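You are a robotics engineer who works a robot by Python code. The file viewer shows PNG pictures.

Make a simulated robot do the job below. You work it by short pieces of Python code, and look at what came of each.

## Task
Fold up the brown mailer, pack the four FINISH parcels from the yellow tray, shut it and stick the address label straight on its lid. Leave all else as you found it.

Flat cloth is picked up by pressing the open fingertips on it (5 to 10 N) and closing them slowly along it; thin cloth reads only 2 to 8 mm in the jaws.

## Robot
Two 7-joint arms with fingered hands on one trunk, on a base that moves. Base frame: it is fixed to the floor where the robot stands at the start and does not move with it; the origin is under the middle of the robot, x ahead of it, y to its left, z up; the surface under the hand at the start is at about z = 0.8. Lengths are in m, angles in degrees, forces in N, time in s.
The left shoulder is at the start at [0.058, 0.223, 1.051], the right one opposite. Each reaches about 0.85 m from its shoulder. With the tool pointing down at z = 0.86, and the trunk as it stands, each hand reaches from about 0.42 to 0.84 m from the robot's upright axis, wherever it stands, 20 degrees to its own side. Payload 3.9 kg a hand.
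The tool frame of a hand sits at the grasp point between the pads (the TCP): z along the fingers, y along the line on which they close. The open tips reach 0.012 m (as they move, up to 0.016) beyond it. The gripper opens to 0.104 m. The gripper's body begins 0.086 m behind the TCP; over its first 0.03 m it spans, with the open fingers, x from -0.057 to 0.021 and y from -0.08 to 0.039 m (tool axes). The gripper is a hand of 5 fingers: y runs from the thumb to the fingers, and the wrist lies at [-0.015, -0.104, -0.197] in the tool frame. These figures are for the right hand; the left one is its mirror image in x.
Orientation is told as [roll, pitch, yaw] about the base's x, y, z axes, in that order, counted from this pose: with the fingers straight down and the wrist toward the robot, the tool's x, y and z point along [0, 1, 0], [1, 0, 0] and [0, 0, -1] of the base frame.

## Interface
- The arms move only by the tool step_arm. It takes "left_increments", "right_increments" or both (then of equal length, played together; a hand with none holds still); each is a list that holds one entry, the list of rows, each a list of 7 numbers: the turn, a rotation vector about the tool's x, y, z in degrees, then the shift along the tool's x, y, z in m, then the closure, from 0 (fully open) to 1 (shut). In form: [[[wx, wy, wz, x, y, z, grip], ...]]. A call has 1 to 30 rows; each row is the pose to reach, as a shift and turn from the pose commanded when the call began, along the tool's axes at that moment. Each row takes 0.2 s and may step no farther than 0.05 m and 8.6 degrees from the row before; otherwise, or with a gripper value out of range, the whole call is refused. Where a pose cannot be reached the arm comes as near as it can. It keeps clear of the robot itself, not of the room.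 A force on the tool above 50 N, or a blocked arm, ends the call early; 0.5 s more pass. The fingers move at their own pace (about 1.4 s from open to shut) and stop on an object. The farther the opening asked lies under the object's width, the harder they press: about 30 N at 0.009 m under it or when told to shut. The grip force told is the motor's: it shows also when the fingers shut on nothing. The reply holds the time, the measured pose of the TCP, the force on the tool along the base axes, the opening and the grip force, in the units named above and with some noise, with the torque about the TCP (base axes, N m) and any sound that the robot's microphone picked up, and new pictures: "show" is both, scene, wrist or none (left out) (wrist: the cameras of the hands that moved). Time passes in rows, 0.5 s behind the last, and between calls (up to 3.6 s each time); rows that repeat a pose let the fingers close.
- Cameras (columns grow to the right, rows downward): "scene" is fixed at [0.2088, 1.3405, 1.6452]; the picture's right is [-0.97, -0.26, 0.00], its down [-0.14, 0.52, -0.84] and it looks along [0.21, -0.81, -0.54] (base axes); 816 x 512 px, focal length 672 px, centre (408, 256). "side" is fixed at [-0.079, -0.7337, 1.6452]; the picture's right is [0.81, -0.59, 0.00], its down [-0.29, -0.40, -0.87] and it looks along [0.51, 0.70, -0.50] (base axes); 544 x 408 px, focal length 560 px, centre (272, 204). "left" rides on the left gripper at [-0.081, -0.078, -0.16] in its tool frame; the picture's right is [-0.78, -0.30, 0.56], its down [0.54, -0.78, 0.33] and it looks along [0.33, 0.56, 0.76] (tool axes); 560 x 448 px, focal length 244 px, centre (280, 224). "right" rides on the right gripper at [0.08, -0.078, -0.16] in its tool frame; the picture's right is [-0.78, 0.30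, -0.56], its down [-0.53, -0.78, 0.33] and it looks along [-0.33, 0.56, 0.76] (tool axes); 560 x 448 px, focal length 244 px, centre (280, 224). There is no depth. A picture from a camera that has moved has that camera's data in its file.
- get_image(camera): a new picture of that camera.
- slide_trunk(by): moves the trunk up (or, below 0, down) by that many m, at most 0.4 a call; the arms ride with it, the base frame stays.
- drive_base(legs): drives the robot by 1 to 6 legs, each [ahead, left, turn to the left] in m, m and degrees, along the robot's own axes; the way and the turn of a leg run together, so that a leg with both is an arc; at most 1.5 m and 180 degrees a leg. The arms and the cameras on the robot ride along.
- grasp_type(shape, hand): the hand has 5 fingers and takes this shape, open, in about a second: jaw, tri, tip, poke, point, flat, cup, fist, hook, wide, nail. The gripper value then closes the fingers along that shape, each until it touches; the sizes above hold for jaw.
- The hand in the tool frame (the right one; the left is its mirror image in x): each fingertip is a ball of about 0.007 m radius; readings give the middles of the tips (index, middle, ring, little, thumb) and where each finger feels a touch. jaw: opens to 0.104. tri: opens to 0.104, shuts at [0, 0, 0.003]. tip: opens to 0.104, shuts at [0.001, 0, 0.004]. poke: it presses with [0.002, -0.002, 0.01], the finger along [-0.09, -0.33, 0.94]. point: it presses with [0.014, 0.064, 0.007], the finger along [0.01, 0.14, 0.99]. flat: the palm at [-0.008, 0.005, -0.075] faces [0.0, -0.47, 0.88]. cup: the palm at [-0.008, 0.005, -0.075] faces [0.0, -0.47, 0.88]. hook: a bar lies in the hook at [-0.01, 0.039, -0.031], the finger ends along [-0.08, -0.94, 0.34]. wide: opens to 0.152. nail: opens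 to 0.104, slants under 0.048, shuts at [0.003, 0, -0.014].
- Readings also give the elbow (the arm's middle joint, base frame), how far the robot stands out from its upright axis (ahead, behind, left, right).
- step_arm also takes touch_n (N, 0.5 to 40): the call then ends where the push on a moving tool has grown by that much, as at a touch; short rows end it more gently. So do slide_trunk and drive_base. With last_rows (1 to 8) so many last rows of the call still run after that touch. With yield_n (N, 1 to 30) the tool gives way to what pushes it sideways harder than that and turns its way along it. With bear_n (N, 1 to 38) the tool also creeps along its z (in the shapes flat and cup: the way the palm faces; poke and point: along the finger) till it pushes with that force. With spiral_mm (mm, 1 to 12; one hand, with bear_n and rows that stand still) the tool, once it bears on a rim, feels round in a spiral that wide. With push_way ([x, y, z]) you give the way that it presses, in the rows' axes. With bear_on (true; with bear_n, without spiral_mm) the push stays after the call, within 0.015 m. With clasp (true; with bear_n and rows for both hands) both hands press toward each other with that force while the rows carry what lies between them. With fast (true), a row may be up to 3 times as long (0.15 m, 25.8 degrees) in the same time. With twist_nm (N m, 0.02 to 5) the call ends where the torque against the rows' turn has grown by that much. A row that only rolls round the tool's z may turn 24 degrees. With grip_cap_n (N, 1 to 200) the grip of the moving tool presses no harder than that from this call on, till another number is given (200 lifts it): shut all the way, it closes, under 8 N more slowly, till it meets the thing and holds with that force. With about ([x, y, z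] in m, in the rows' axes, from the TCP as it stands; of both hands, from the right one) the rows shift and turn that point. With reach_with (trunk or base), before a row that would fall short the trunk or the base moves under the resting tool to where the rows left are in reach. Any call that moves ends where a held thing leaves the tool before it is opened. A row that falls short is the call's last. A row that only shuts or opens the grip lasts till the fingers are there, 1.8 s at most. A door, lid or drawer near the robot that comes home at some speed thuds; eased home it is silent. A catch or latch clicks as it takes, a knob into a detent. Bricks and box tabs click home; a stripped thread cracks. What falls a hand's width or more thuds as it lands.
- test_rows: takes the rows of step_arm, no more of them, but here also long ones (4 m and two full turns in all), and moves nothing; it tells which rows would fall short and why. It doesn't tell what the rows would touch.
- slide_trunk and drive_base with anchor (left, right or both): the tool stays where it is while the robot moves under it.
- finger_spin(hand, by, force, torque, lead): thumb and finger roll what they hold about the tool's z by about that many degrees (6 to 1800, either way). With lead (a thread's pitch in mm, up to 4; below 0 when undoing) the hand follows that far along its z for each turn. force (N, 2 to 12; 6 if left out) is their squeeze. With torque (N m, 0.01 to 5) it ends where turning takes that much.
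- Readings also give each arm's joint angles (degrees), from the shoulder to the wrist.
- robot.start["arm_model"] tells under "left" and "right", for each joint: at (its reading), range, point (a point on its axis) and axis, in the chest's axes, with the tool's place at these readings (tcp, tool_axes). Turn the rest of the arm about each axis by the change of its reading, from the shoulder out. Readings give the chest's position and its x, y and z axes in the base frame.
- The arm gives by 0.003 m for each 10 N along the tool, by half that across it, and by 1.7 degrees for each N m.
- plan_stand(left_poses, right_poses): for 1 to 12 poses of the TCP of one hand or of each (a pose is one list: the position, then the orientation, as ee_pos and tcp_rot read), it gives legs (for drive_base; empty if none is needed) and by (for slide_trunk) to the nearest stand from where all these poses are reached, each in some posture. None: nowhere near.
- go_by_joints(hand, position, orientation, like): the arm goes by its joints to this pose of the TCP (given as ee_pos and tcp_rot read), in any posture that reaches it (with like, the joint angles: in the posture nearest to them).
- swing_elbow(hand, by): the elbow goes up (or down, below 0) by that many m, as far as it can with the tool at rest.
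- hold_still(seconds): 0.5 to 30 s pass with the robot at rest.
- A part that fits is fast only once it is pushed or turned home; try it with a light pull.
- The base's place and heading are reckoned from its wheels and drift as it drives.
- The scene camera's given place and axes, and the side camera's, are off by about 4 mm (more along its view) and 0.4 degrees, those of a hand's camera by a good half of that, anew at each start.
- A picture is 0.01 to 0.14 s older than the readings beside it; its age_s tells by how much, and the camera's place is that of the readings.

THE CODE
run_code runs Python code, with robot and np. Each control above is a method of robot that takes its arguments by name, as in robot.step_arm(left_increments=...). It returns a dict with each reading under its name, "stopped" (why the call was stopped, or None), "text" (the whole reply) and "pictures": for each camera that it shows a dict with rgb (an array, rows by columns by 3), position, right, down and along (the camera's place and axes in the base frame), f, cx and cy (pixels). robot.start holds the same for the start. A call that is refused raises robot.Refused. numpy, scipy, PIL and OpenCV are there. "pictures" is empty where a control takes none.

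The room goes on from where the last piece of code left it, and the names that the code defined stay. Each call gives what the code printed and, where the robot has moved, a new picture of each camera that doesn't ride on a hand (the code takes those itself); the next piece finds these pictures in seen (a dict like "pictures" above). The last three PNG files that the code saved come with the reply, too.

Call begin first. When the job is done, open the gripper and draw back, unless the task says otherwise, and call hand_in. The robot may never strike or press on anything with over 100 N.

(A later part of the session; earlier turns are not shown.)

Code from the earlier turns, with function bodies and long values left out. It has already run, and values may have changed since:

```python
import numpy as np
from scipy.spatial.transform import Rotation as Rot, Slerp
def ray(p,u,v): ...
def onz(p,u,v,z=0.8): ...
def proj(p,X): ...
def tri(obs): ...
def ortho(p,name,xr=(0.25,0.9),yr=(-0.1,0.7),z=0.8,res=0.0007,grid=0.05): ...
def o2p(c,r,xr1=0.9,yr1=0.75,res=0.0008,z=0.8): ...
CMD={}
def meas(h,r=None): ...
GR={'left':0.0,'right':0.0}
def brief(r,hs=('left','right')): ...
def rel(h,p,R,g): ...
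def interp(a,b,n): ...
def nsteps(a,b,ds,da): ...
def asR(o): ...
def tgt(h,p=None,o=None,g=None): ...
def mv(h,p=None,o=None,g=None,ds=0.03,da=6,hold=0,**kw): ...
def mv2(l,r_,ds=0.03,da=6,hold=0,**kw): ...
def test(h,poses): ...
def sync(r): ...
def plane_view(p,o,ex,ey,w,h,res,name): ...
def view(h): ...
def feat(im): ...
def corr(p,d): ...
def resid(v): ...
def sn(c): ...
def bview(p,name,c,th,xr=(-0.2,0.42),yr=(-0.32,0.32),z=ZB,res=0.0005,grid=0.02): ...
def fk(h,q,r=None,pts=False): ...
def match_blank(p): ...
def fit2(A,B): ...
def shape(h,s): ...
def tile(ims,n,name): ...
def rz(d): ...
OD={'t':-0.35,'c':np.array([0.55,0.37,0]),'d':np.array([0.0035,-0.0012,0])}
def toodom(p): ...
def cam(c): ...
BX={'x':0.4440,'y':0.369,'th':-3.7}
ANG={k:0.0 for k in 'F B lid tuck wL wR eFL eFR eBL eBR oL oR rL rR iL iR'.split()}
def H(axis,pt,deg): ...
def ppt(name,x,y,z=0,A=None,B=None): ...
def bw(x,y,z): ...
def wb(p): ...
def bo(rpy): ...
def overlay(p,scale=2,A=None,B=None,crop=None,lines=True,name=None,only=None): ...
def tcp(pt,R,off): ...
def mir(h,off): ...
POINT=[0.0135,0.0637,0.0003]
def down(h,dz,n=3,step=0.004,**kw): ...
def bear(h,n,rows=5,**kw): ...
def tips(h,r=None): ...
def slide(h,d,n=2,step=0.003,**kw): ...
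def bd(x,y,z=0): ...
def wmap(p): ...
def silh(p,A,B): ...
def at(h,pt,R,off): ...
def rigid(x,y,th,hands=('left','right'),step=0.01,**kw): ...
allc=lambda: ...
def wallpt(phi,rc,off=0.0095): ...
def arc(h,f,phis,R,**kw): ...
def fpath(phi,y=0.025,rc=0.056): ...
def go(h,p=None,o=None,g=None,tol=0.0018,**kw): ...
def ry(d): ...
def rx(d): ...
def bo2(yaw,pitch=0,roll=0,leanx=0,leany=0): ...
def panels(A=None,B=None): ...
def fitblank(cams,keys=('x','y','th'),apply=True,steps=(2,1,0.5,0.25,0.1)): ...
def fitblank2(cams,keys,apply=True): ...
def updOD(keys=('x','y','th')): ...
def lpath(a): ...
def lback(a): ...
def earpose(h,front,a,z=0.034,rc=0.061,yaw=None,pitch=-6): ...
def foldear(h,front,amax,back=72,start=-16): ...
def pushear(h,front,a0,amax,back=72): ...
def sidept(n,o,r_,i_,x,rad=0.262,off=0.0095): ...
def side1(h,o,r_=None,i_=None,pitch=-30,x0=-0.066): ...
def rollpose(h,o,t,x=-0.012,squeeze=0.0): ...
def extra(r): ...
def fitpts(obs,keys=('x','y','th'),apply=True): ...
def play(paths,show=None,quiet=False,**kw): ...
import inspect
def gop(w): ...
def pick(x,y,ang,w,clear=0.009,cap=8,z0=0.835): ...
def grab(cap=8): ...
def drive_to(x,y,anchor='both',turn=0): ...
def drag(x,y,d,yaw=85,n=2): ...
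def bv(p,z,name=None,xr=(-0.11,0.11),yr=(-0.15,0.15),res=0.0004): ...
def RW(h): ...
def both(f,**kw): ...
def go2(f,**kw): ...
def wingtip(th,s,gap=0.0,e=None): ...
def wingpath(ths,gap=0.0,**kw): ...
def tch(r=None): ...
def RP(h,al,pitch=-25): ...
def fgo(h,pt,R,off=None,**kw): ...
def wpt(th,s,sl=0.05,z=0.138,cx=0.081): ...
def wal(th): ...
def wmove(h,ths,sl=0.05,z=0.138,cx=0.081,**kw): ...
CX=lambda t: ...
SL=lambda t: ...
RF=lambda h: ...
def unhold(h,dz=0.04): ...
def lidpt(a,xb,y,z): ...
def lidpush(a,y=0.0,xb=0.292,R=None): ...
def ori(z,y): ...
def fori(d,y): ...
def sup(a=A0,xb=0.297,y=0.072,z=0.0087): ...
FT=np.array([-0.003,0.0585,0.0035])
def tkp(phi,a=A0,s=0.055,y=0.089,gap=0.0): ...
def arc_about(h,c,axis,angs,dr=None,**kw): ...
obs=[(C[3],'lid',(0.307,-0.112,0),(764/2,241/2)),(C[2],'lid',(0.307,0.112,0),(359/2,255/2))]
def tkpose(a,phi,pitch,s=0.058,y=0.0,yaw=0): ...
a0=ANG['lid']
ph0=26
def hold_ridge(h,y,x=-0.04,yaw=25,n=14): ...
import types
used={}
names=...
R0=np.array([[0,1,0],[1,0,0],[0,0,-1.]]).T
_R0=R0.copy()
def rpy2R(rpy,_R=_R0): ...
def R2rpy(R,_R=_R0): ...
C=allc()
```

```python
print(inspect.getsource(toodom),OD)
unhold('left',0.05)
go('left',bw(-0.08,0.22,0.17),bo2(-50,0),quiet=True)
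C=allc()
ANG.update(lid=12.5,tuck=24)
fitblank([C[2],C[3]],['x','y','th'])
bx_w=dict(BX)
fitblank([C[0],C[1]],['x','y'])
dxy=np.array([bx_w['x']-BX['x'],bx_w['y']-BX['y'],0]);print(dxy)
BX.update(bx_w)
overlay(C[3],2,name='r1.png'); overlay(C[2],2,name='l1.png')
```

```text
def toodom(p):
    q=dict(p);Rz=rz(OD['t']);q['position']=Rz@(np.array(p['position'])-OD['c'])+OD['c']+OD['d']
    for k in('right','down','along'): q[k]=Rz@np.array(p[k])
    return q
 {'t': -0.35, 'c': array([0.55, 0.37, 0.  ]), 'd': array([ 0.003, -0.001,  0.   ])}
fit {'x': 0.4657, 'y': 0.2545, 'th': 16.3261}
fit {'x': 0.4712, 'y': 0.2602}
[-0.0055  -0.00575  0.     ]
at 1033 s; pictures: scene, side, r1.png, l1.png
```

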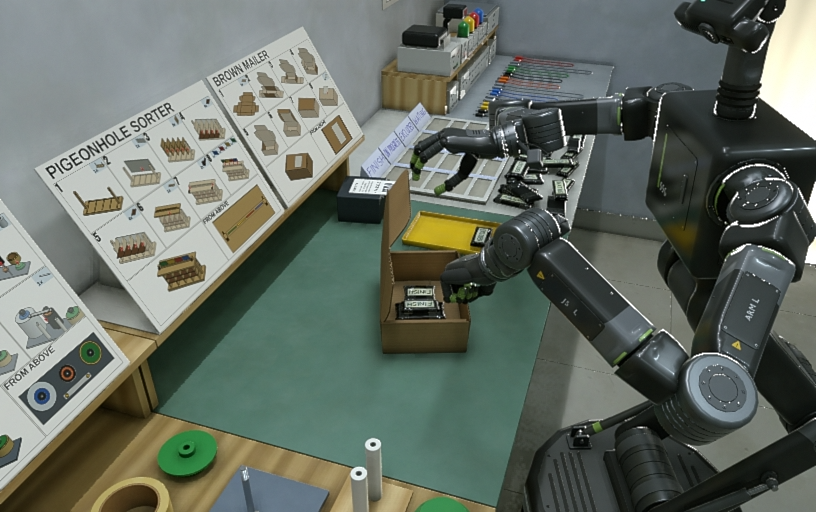

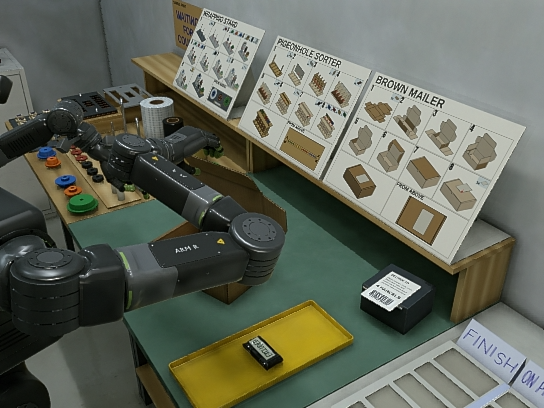

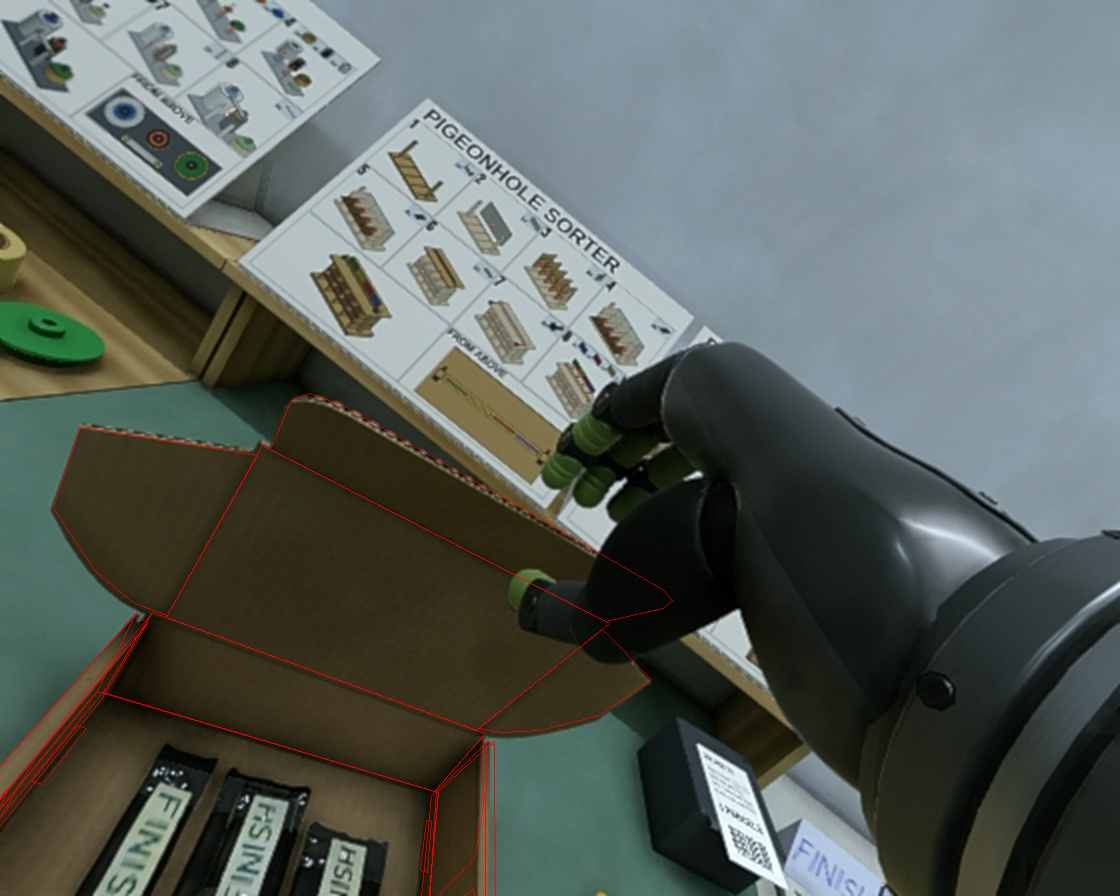

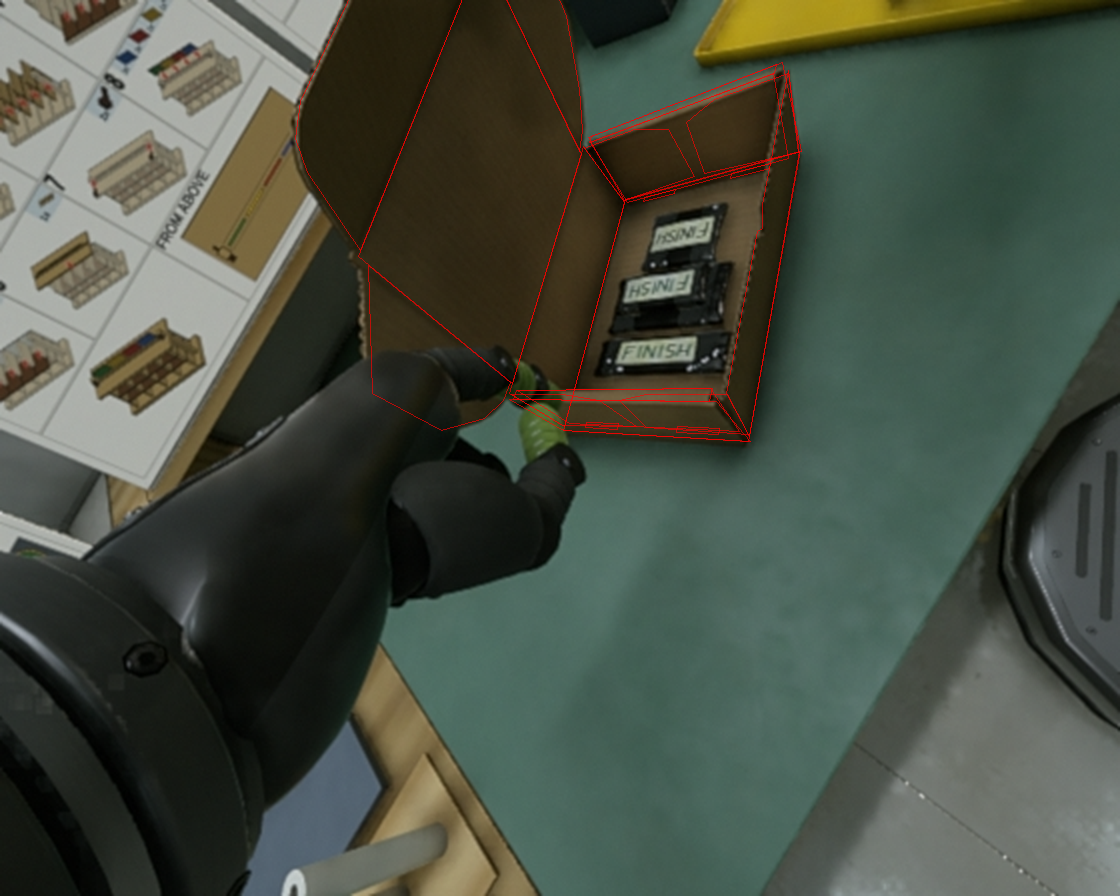

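```python
def bv(p,z,xr=(-0.11,0.11),yr=(-0.15,0.15),res=0.0004): return bview(p,None,(BX['x'],BX['y']),BX['th'],xr=xr,yr=yr,z=0.8+z,res=res,grid=0.02)
BX.update(x=0.4668,y=0.258,th=15.6)
tile([bv(C[2],0.077),bv(C[3],0.077)],2,'o.png')
```

```text
at 1033 s; pictures: o.png
```

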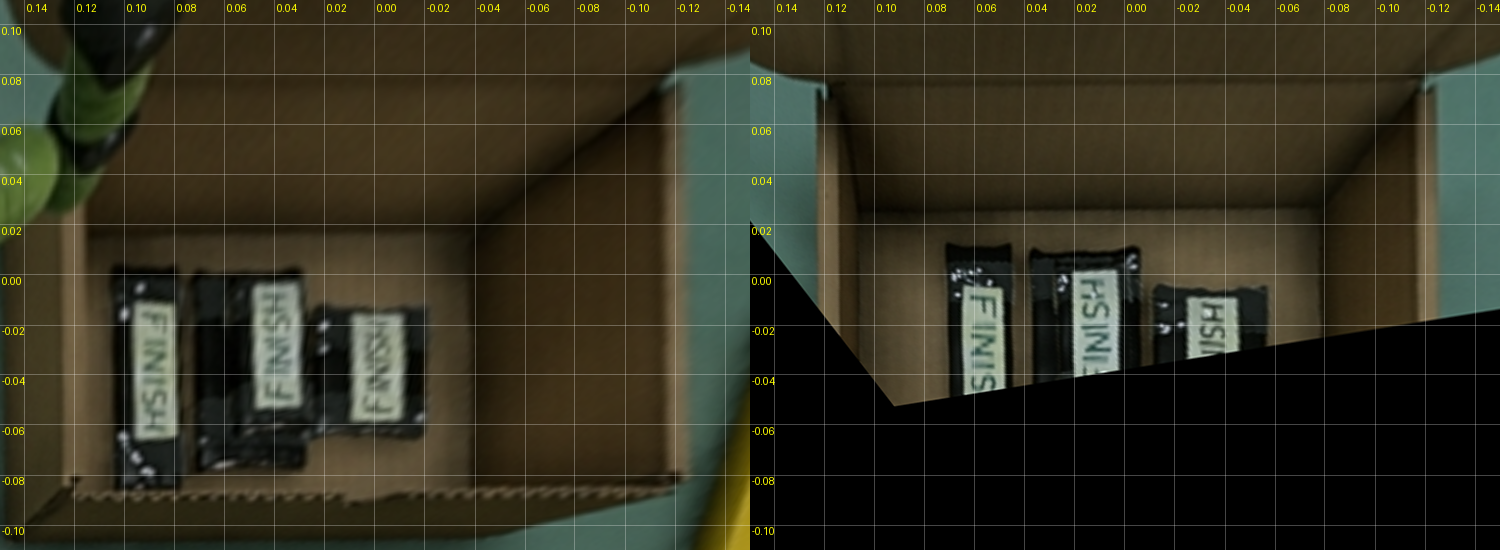

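```python
BX.update(x=0.466,y=0.2575,th=16.0);OD['d']=OD['d']+[-0.005,-0.003,0]
a0=12.0;ph0=24
go('right',*tkpose(a0,ph0,-35,0.105),g=gop(0.04))
hold_ridge('left',0.1213,yaw=20)
go('right',*tkpose(a0,ph0,-35,0.08),quiet=True)
mv('right',*tkpose(a0,ph0,-35),ds=0.006,touch_n=3);tch()
C=allc()
overlay(C[3],2,name='r1.png');overlay(C[0],3,name='s1.png',crop=(310,130,540,380))
```

```text
t=1034.8 stop=None
 r p=[0.4739, 0.2606, 1.1166] rpy=[-0.2, -34.7, 16.0] F=[-0.2, -0.1, -0.3] T=[0.0, 0.01, 0.0] op=0.0401 gf=0.0
left [[-0.0415, 0.1201, 0.0757], None, None, None, None]
t=1041.7 stop=None
 l p=[0.3316, 0.3786, 0.8778] rpy=[-0.6, -1.8, -4.6] F=[-4.3, -0.1, 12.1] T=[-0.21, -0.79, -0.05] op=0.0000 gf=0.1
 left_touch: [[-0.0129, 0.0673, 0.0048], None, None, None, None]
left [[-0.0373, 0.1176, 0.0753], None, None, None, None]
t=1044.4 stop=None
 r p=[0.4986, 0.2655, 1.078] rpy=[-0.2, -34.9, 15.8] F=[0.2, 0.2, -0.3] T=[0.05, 0.01, -0.03] op=0.0401 gf=0.2
 left_touch: [[-0.0126, 0.0673, 0.0052], None, None, None, None]
left [[-0.0353, 0.1179, 0.0757], None, None, None, None]
at 1044 s; pictures: scene, side, r1.png, s1.png
```

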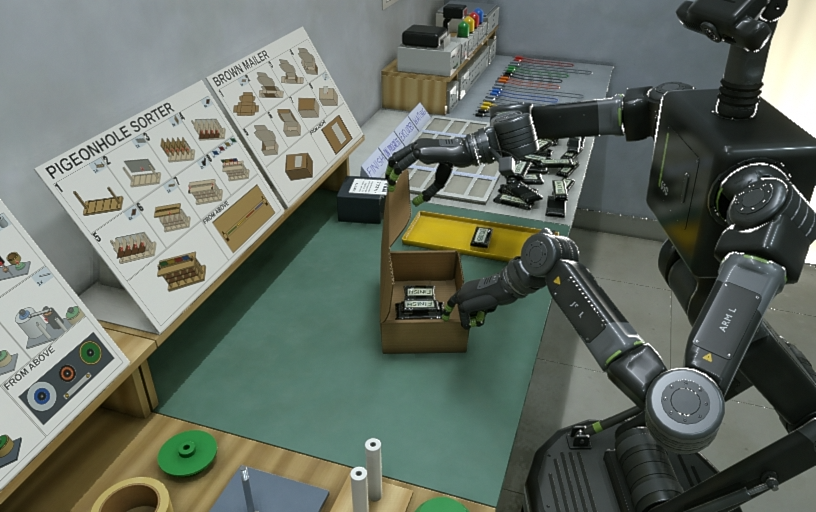

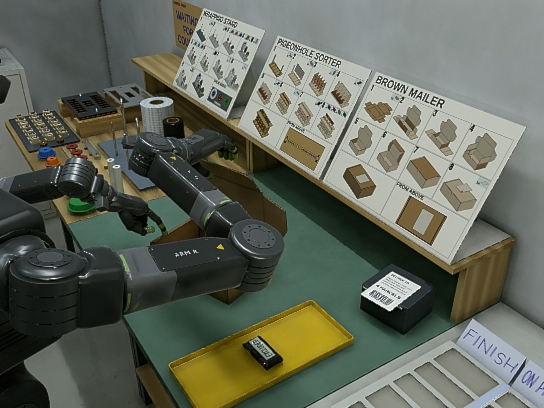

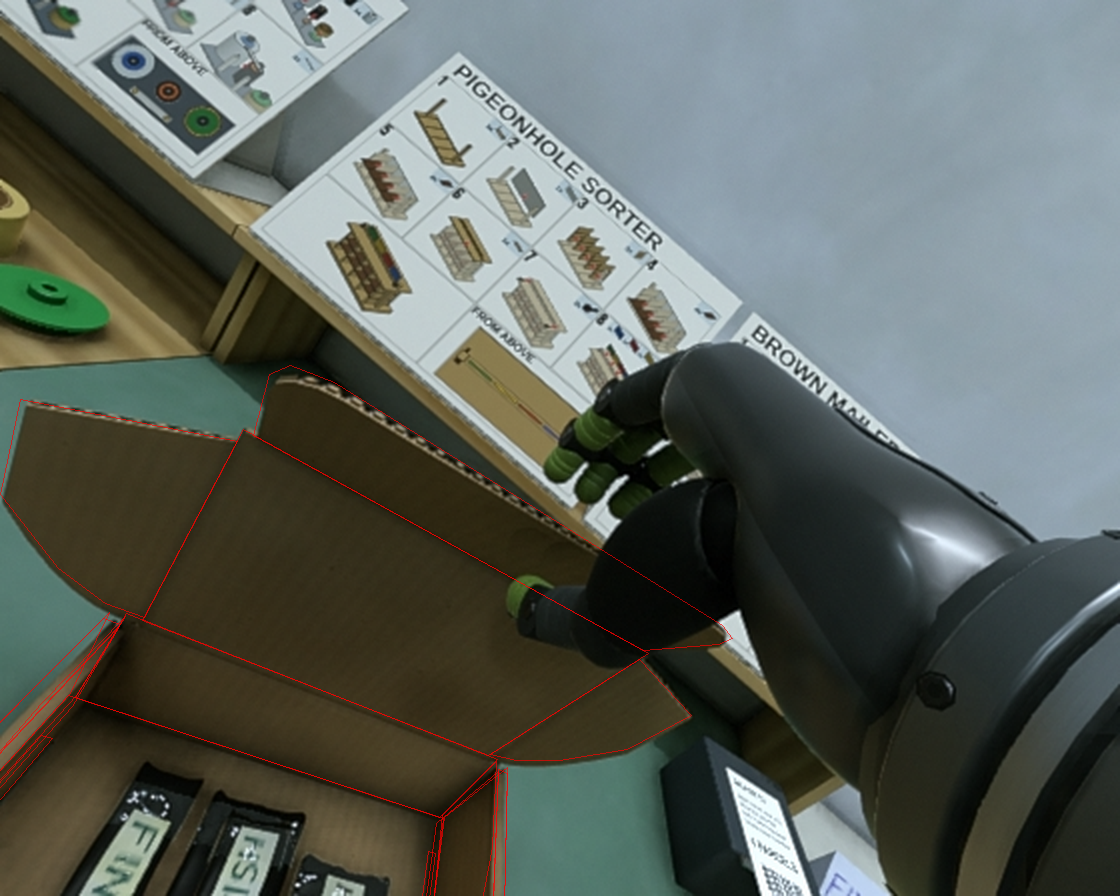

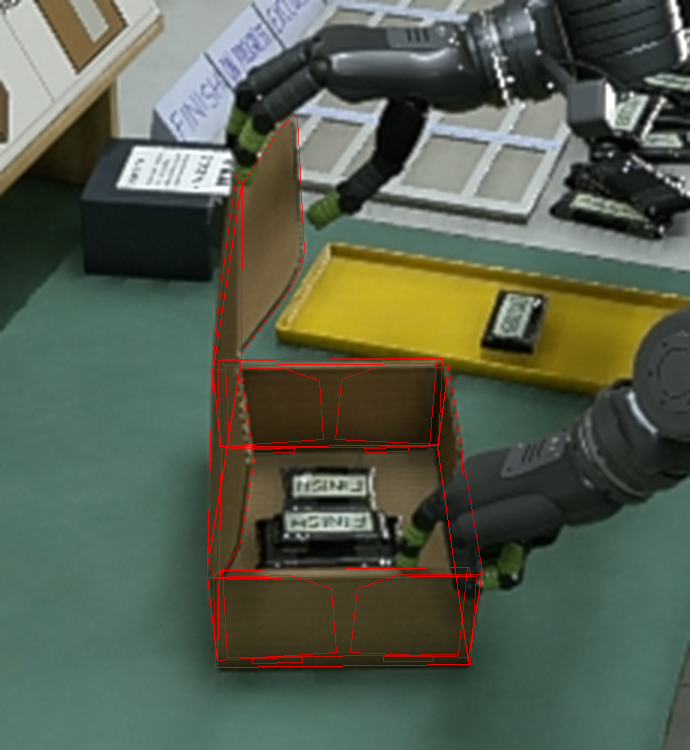

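```python
r=mv('right',g=1.0,hold=4,grip_cap_n=22);tch()
def tkpath(keys,n):
    out=[]
    for k0,k1 in zip(keys[:-1],keys[1:]):
        for t in np.linspace(0,1,n+1)[1:]:
            k=np.array(k0)*(1-t)+np.array(k1)*t;out.append((*tkpose(*k),GR['right']))
    return out
P=tkpath([(12,24,-35),(6,45,-47),(-4,70,-60)],9);P+=[P[-1]]*2
r=play({'right':P},touch_n=16);brief(r,('left',));tch()
C=allc()
A={'lid':-4,'tuck':70}
overlay(C[3],2,A=A,name='r1.png');overlay(C[0],3,A=A,name='s1.png',crop=(310,130,540,380))
```

```text
t=1047.3 stop=None
 r p=[0.4983, 0.2656, 1.0782] rpy=[-0.4, -34.8, 16.3] F=[-0.5, -0.8, -0.2] T=[-0.09, -0.03, 0.11] op=0.0000 gf=22.2
 left_touch: [[-0.012, 0.0667, 0.005], None, None, None, None]
 right_touch: [[0.006, -0.0025, 0.0047], [-0.0104, -0.0015, 0.0028], [-0.0271, -0.0023, 0.0], [-0.0431, -0.002, -0.0103], [-0.0006, -0.005, 0.0027]]
left [[-0.0356, 0.1185, 0.0761], None, None, None, None]
right [[0.0339, 0.0049, 0.2729], [0.0337, -0.0115, 0.2751], [0.0314, -0.0282, 0.277], [0.0258, -0.0442, 0.2858], [0.0307, -0.0017, 0.2731]]
t=1051.7 stop=None
 r p=[0.5187, 0.2712, 1.059] rpy=[-0.7, -60.4, 16.8] F=[-1.7, -2.2, 6.1] T=[-0.21, -0.08, 0.08] op=0.0000 gf=22.2
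 left_touch: [[-0.0129, 0.065, 0.0049], None, None, None, None]
 right_touch: [[0.0064, -0.0011, 0.0035], [-0.0108, -0.0021, 0.0025], [-0.0268, -0.0005, -0.0001], [-0.0426, -0.0014, -0.0114], [0.0, -0.0033, 0.0032]]
t=1051.7 stop=None
 l p=[0.3334, 0.3789, 0.8784] rpy=[-0.6, -2.3, -4.3] F=[-1.1, 0.9, 13.3] T=[-0.26, -0.86, 0.05] op=0.0000 gf=0.0
 left_touch: [[-0.0129, 0.065, 0.0049], None, None, None, None]
 right_touch: [[0.0064, -0.0011, 0.0035], [-0.0108, -0.0021, 0.0025], [-0.0268, -0.0005, -0.0001], [-0.0426, -0.0014, -0.0114], [0.0, -0.0033, 0.0032]]
left [[-0.0374, 0.1185, 0.0762], None, None, None, None]
right [[0.0569, 0.005, 0.2563], [0.0556, -0.0122, 0.256], [0.0542, -0.0282, 0.2588], [0.044, -0.044, 0.2637], [0.0556, -0.0014, 0.2546]]
at 1052 s; pictures: scene, side, r1.png, s1.png
```

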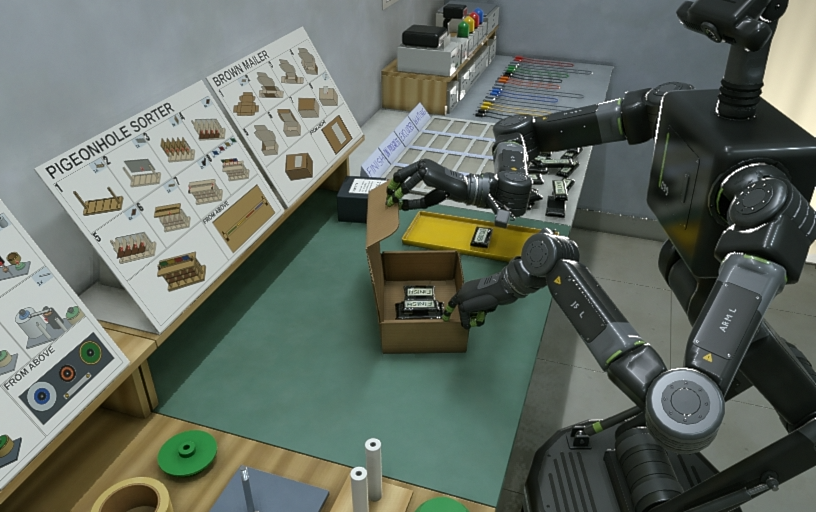

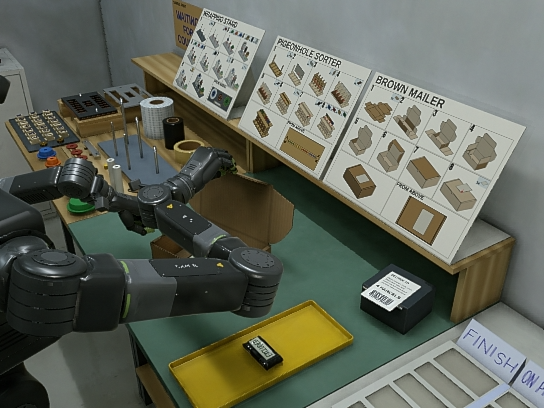

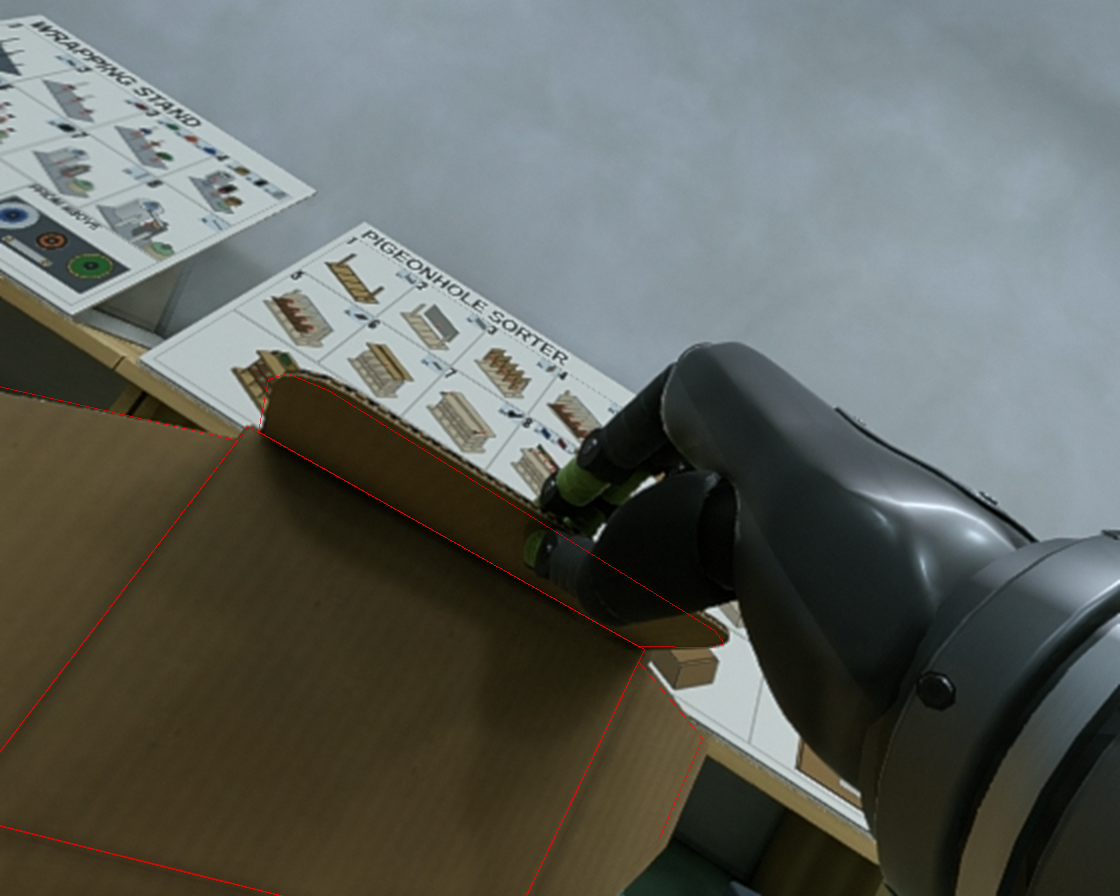

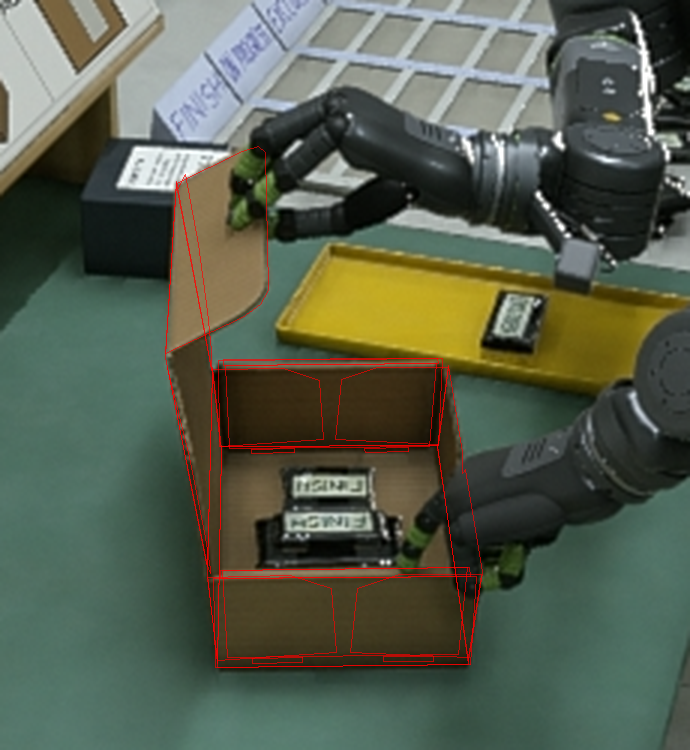

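```python
P=tkpath([(-4,70,-60),(-18,106,-78)],14);P+=[P[-1]]*4
r=play({'right':P},touch_n=14);tch()
p_=cam('scene');overlay(p_,3,A={'lid':-18,'tuck':106},name='s0.png',crop=(310,130,540,380))
P=tkpath([(-18,106,-78),(-3,78,-70)],10);P+=[P[-1]]*2
r=play({'right':P});tch()
r=mv('right',g=gop(0.05),hold=3,grip_cap_n=12)
r=mv('right',hold=1,quiet=True)
mv('right',*tkpose(-3,78,-65,0.125),ds=0.012,hold=1)
C=allc()
ANG.update(lid=-3,tuck=76)
fitblank([C[0],C[1]],['lid','tuck'])
overlay(C[3],2,name='r1.png');overlay(C[0],3,name='s1.png',crop=(310,130,540,380))
```

```text
t=1055.5 stop=None
 r p=[0.5478, 0.2791, 1.0274] rpy=[-1.7, -78.1, 17.7] F=[-0.8, -1.1, 4.4] T=[-0.14, -0.09, 0.02] op=0.0000 gf=22.0
 left_touch: [[-0.0125, 0.0663, 0.0045], None, None, None, None]
 right_touch: [[0.0065, -0.0008, 0.0052], [-0.0111, -0.0005, 0.0028], [-0.027, -0.0008, 0.0017], [-0.043, -0.002, -0.011], [0.0015, -0.0045, 0.0023]]
left [[-0.0364, 0.1192, 0.0771], None, None, None, None]
right [[0.0895, 0.0047, 0.2255], [0.0872, -0.0129, 0.2264], [0.0861, -0.0288, 0.2264], [0.0734, -0.0448, 0.228], [0.0859, -0.0003, 0.2225]]
t=1058.0 stop=None
 r p=[0.5139, 0.2713, 1.048] rpy=[-0.9, -69.9, 16.8] F=[-0.7, 0.2, -0.2] T=[-0.22, -0.03, 0.07] op=0.0000 gf=22.2
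 left_touch: [[-0.0123, 0.066, 0.005], None, None, None, None]
 right_touch: [[0.0046, -0.0014, 0.0047], [-0.0121, -0.0013, 0.003], [-0.0261, -0.002, -0.0009], [-0.0424, -0.0018, -0.0097], [-0.0001, -0.0032, 0.0021]]
left [[-0.0366, 0.1195, 0.0764], None, None, None, None]
right [[0.0538, 0.0046, 0.245], [0.0522, -0.0121, 0.2458], [0.0483, -0.026, 0.2466], [0.0401, -0.0423, 0.2499], [0.0507, -0.0001, 0.2443]]
t=1060.7 stop=None
 r p=[0.5144, 0.269, 1.0469] rpy=[-0.4, -70.0, 16.4] F=[0.0, -0.3, -0.1] T=[0.02, -0.02, 0.0] op=0.0494 gf=0.1
 left_touch: [[-0.012, 0.0671, 0.0051], None, None, None, None]
t=1063.0 stop=None
 r p=[0.4539, 0.2521, 1.0687] rpy=[-0.2, -64.9, 16.1] F=[0.3, -0.4, 0.4] T=[0.02, 0.0, 0.03] op=0.0494 gf=0.0
 left_touch: [[-0.0124, 0.0661, 0.0043], None, None, None, None]
fit {'lid': -3.5, 'tuck': 70.0}
at 1063 s; pictures: scene, side, s0.png, r1.png, s1.png
```

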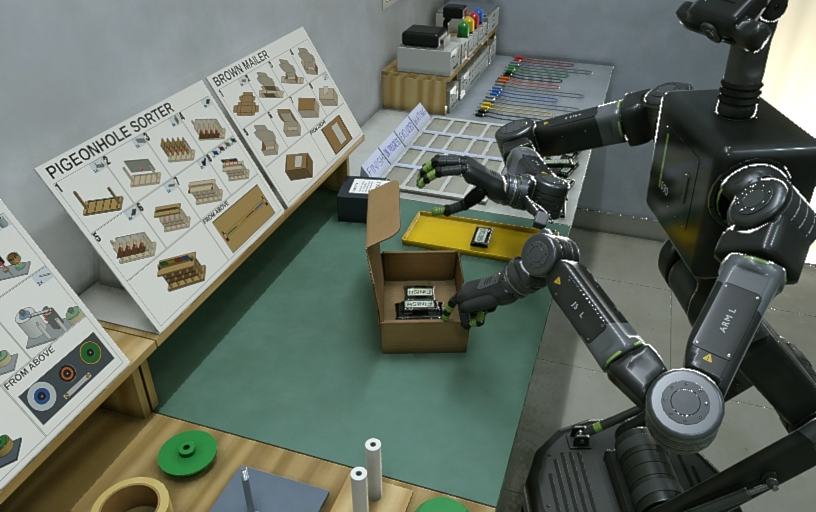

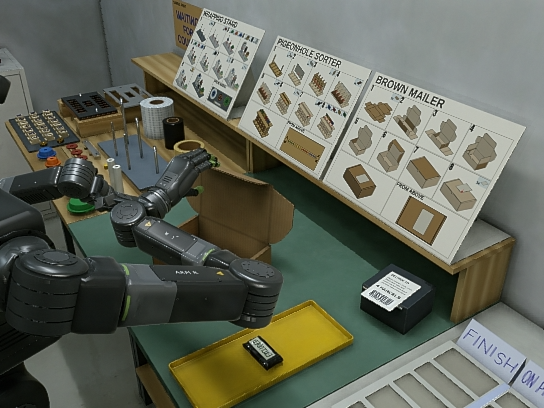

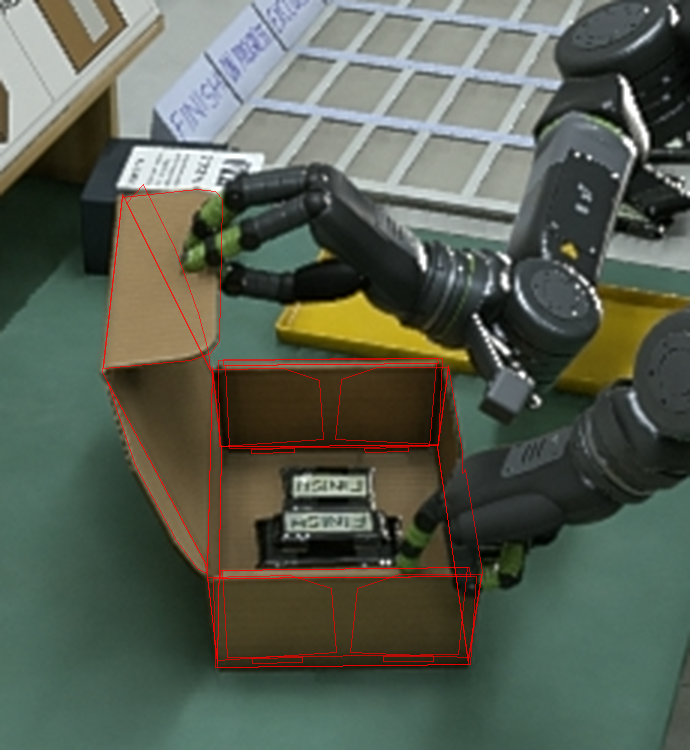

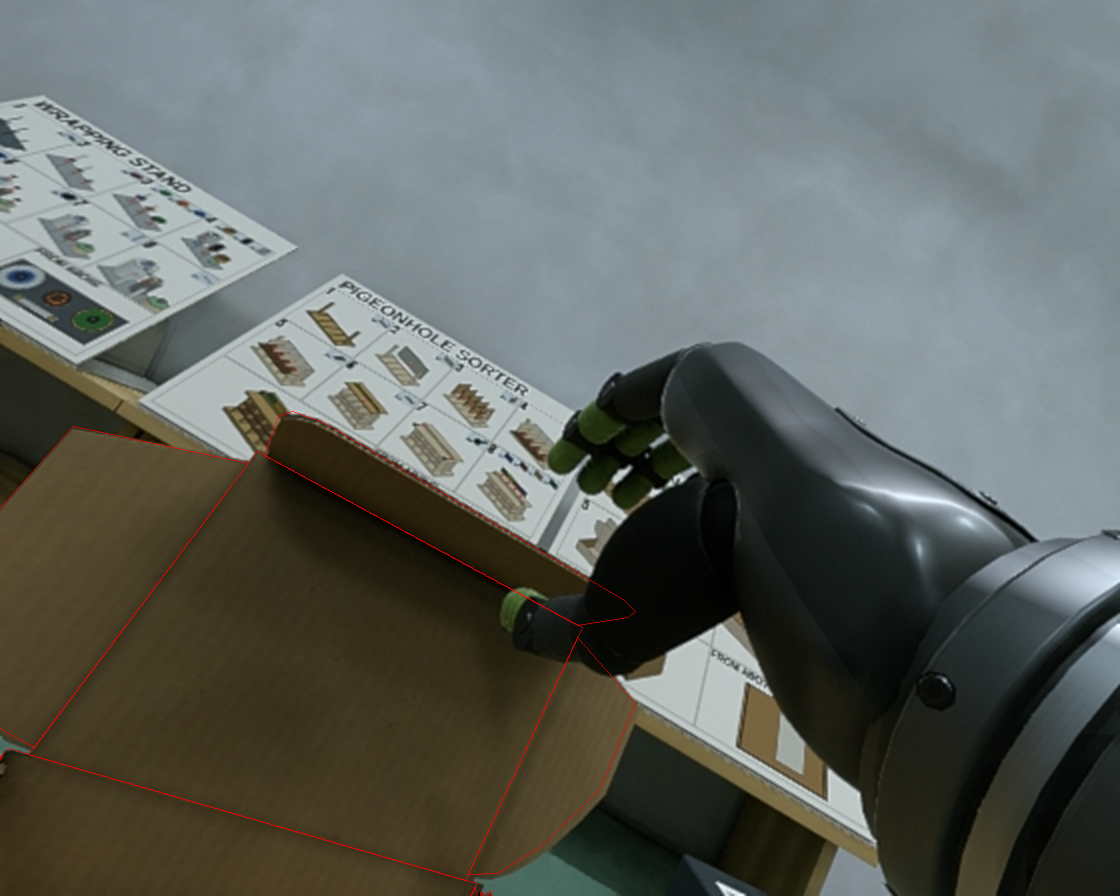

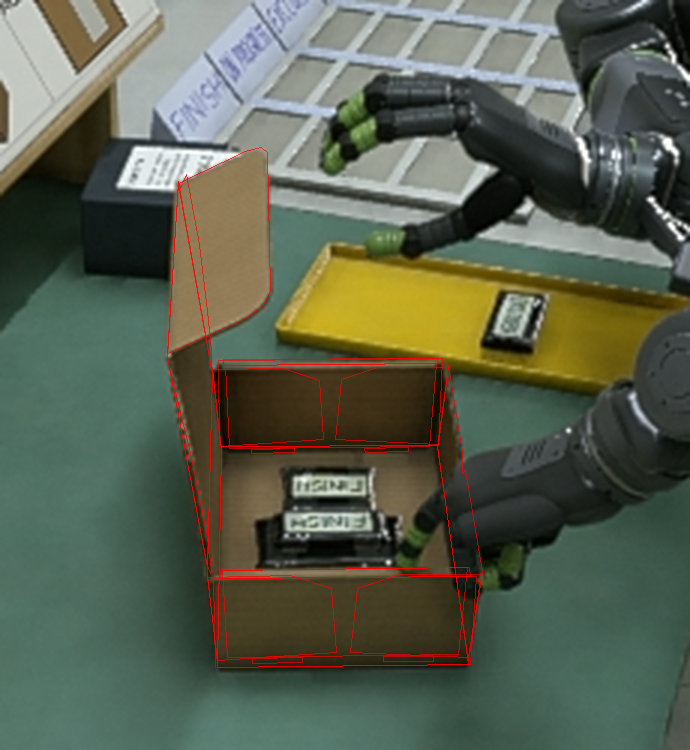

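```python
go('right',bw(-0.06,-0.16,0.24),bo2(30,-45),quiet=True)
shape('right','point')
def wal(th): return float(np.interp(th,[0,45,60,90,130],[45,38,40,52,62]))
def RWg(h,th): return bo2(-wal(th)*(1 if h=='left' else -1),-40)
def wq(th,s,gap=0.0,a=None,e=None):
    """index tip centre (box frame): along the edge while the wing is shallow, on its face later"""
    a=ANG['lid'] if a is None else a
    al=np.radians(wal(max(th,0)));t=np.radians(th)
    e=np.interp(th,[0,35,55,200],[0.017,0.016,0.011,0.011]) if e is None else e
    z=float(np.interp(th,[0,35,55],[0.142,0.142,0.15]))
    cx=0.085-(z+0.005-0.0743)*np.tan(np.radians(a-4))
    c=np.array([cx,0.112]);u=np.array([-np.sin(t),np.cos(t)]);n=np.array([np.cos(t),np.sin(t)])
    if th<=90-wal(th): q=c+0.065*u+(0.0085+gap)*np.array([np.sin(al),np.cos(al)])+e*np.array([np.cos(al),-np.sin(al)])
    else: q=c+(0.065-e)*u+(0.0087+gap)*n
    return (q[0],s*q[1],z)
def wpose(h,th,gap=0.0,a=None,e=None):
    s=1 if h=='left' else -1;R=RWg(h,th);return (at(h,wq(th,s,gap,a,e),R,POINT),R,GR[h])
for t in (0,10,20,30,45,55,70,90,110,130): print(t,np.round(wq(t,1),4))
print(test('right',[wpose('right',0,0.04)[:2],wpose('right',0)[:2],wpose('right',60)[:2],wpose('right',130)[:2]]))
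fgo('right',(0.05,-0.235,0.16),RWg('right',0),quiet=True)
go('right',*wpose('right',0,0.035)[:2],quiet=True)
go('right',*wpose('right',0,0.008)[:2])
unhold('left',0.05)
fgo('left',(-0.03,0.0,0.135),bo2(-35,0),quiet=True)
hold_ridge('left',-0.119,x=-0.025,yaw=35,n=16)
C=allc()
overlay(C[3],2,name='r1.png');overlay(C[2],2,name='l1.png')
```

```text
0 [0.1126 0.171  0.142 ]
10 [0.1013 0.1707 0.142 ]
20 [0.0902 0.1684 0.142 ]
30 [0.0799 0.1643 0.142 ]
45 [0.065  0.1563 0.146 ]
55 [0.0564 0.1501 0.15  ]
70 [0.0479 0.1386 0.15  ]
90 [0.0416 0.1207 0.15  ]
110 [0.0419 0.1017 0.15  ]
130 [0.0487 0.084  0.15  ]
every row is in reach
right fingertips at the last pose, as now bent (base frame): [[0.535, 0.19, 0.952], [0.54, 0.097, 0.947], [0.554, 0.091, 0.946], [0.566, 0.083, 0.95], [0.523, 0.15, 0.951]]
t=1073.6 stop=None
 r p=[0.6149, 0.0709, 0.9007] rpy=[0.3, -39.9, 60.9] F=[0.6, -1.4, -0.3] T=[0.01, -0.01, -0.02] op=0.0962 gf=0.1
 left_touch: [[-0.0113, 0.0655, 0.0054], None, None, None, None]
left [[-0.0271, -0.1188, 0.077], None, None, None, None]
t=1084.5 stop=None
 l p=[0.4193, 0.1691, 0.8774] rpy=[-0.3, -2.1, -18.9] F=[-2.8, 2.6, 14.0] T=[-0.45, -0.84, 0.04] op=0.0961 gf=0.2
 left_touch: [[-0.0109, 0.0683, 0.0036], None, None, None, None]
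left [[-0.0194, -0.1202, 0.0764], None, None, None, None]
at 1084 s; pictures: scene, side, r1.png, l1.png
```

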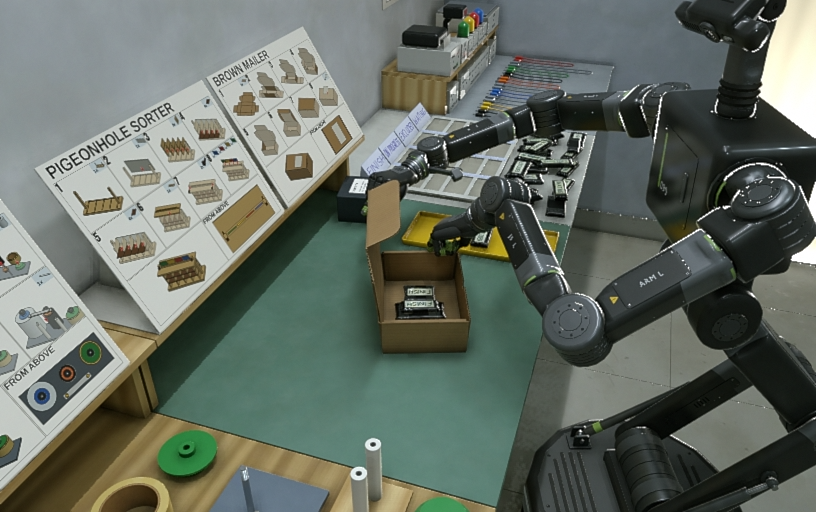

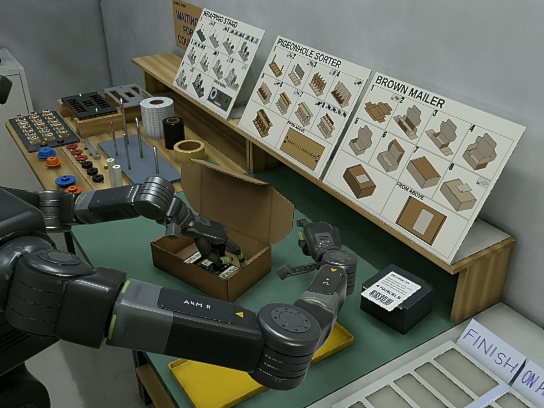

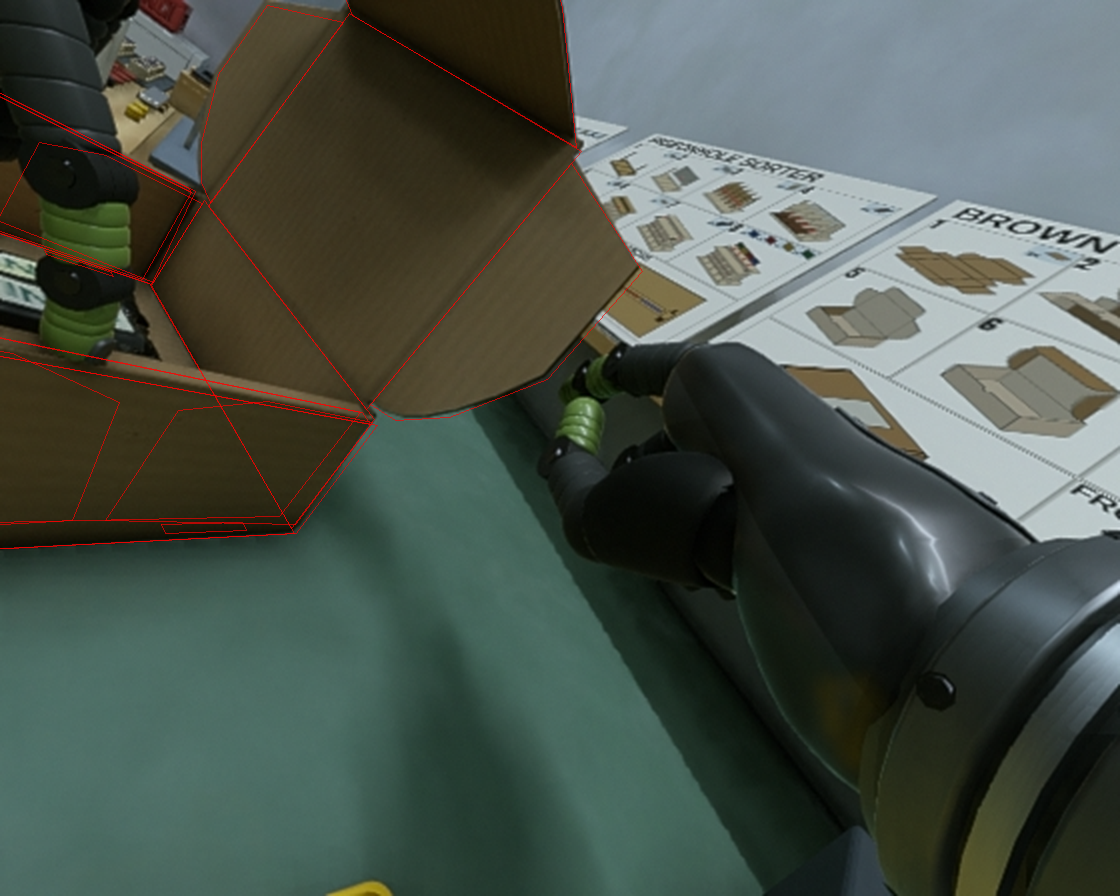

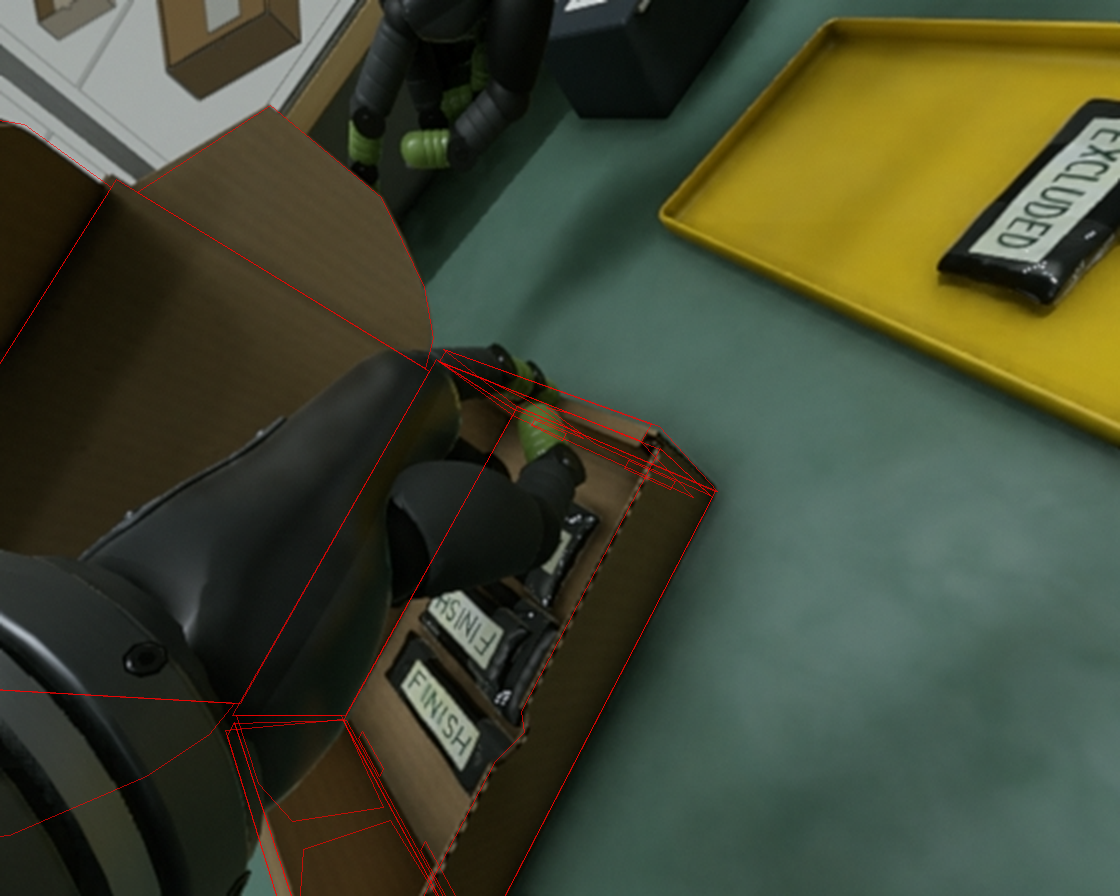

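```python
P=[wpose('right',0,g_) for g_ in (0.005,0.002,-0.001)]+[wpose('right',t,-0.002) for t in list(range(3,52,3))+[51,51]]
r=play({'right':P},touch_n=7);tch()
C=allc()
A={'wR':51}
overlay(C[3],2,A=A,name='r1.png');overlay(C[2],2,A=A,name='l1.png')
```

```text
t=1089.3 stop=None
 r p=[0.5446, 0.0797, 0.9071] rpy=[0.3, -39.6, 54.3] F=[1.2, -0.7, -1.2] T=[0.07, 0.06, -0.04] op=0.0001 gf=0.1
 left_touch: [[-0.0118, 0.0666, 0.0053], None, None, None, None]
 right_touch: [[0.0203, 0.0591, -0.0201], None, None, None, None]
left [[-0.0201, -0.121, 0.0753], None, None, None, None]
right [[0.0397, -0.1565, 0.1603], None, None, None, None]
at 1089 s; pictures: scene, side, r1.png, l1.png
```

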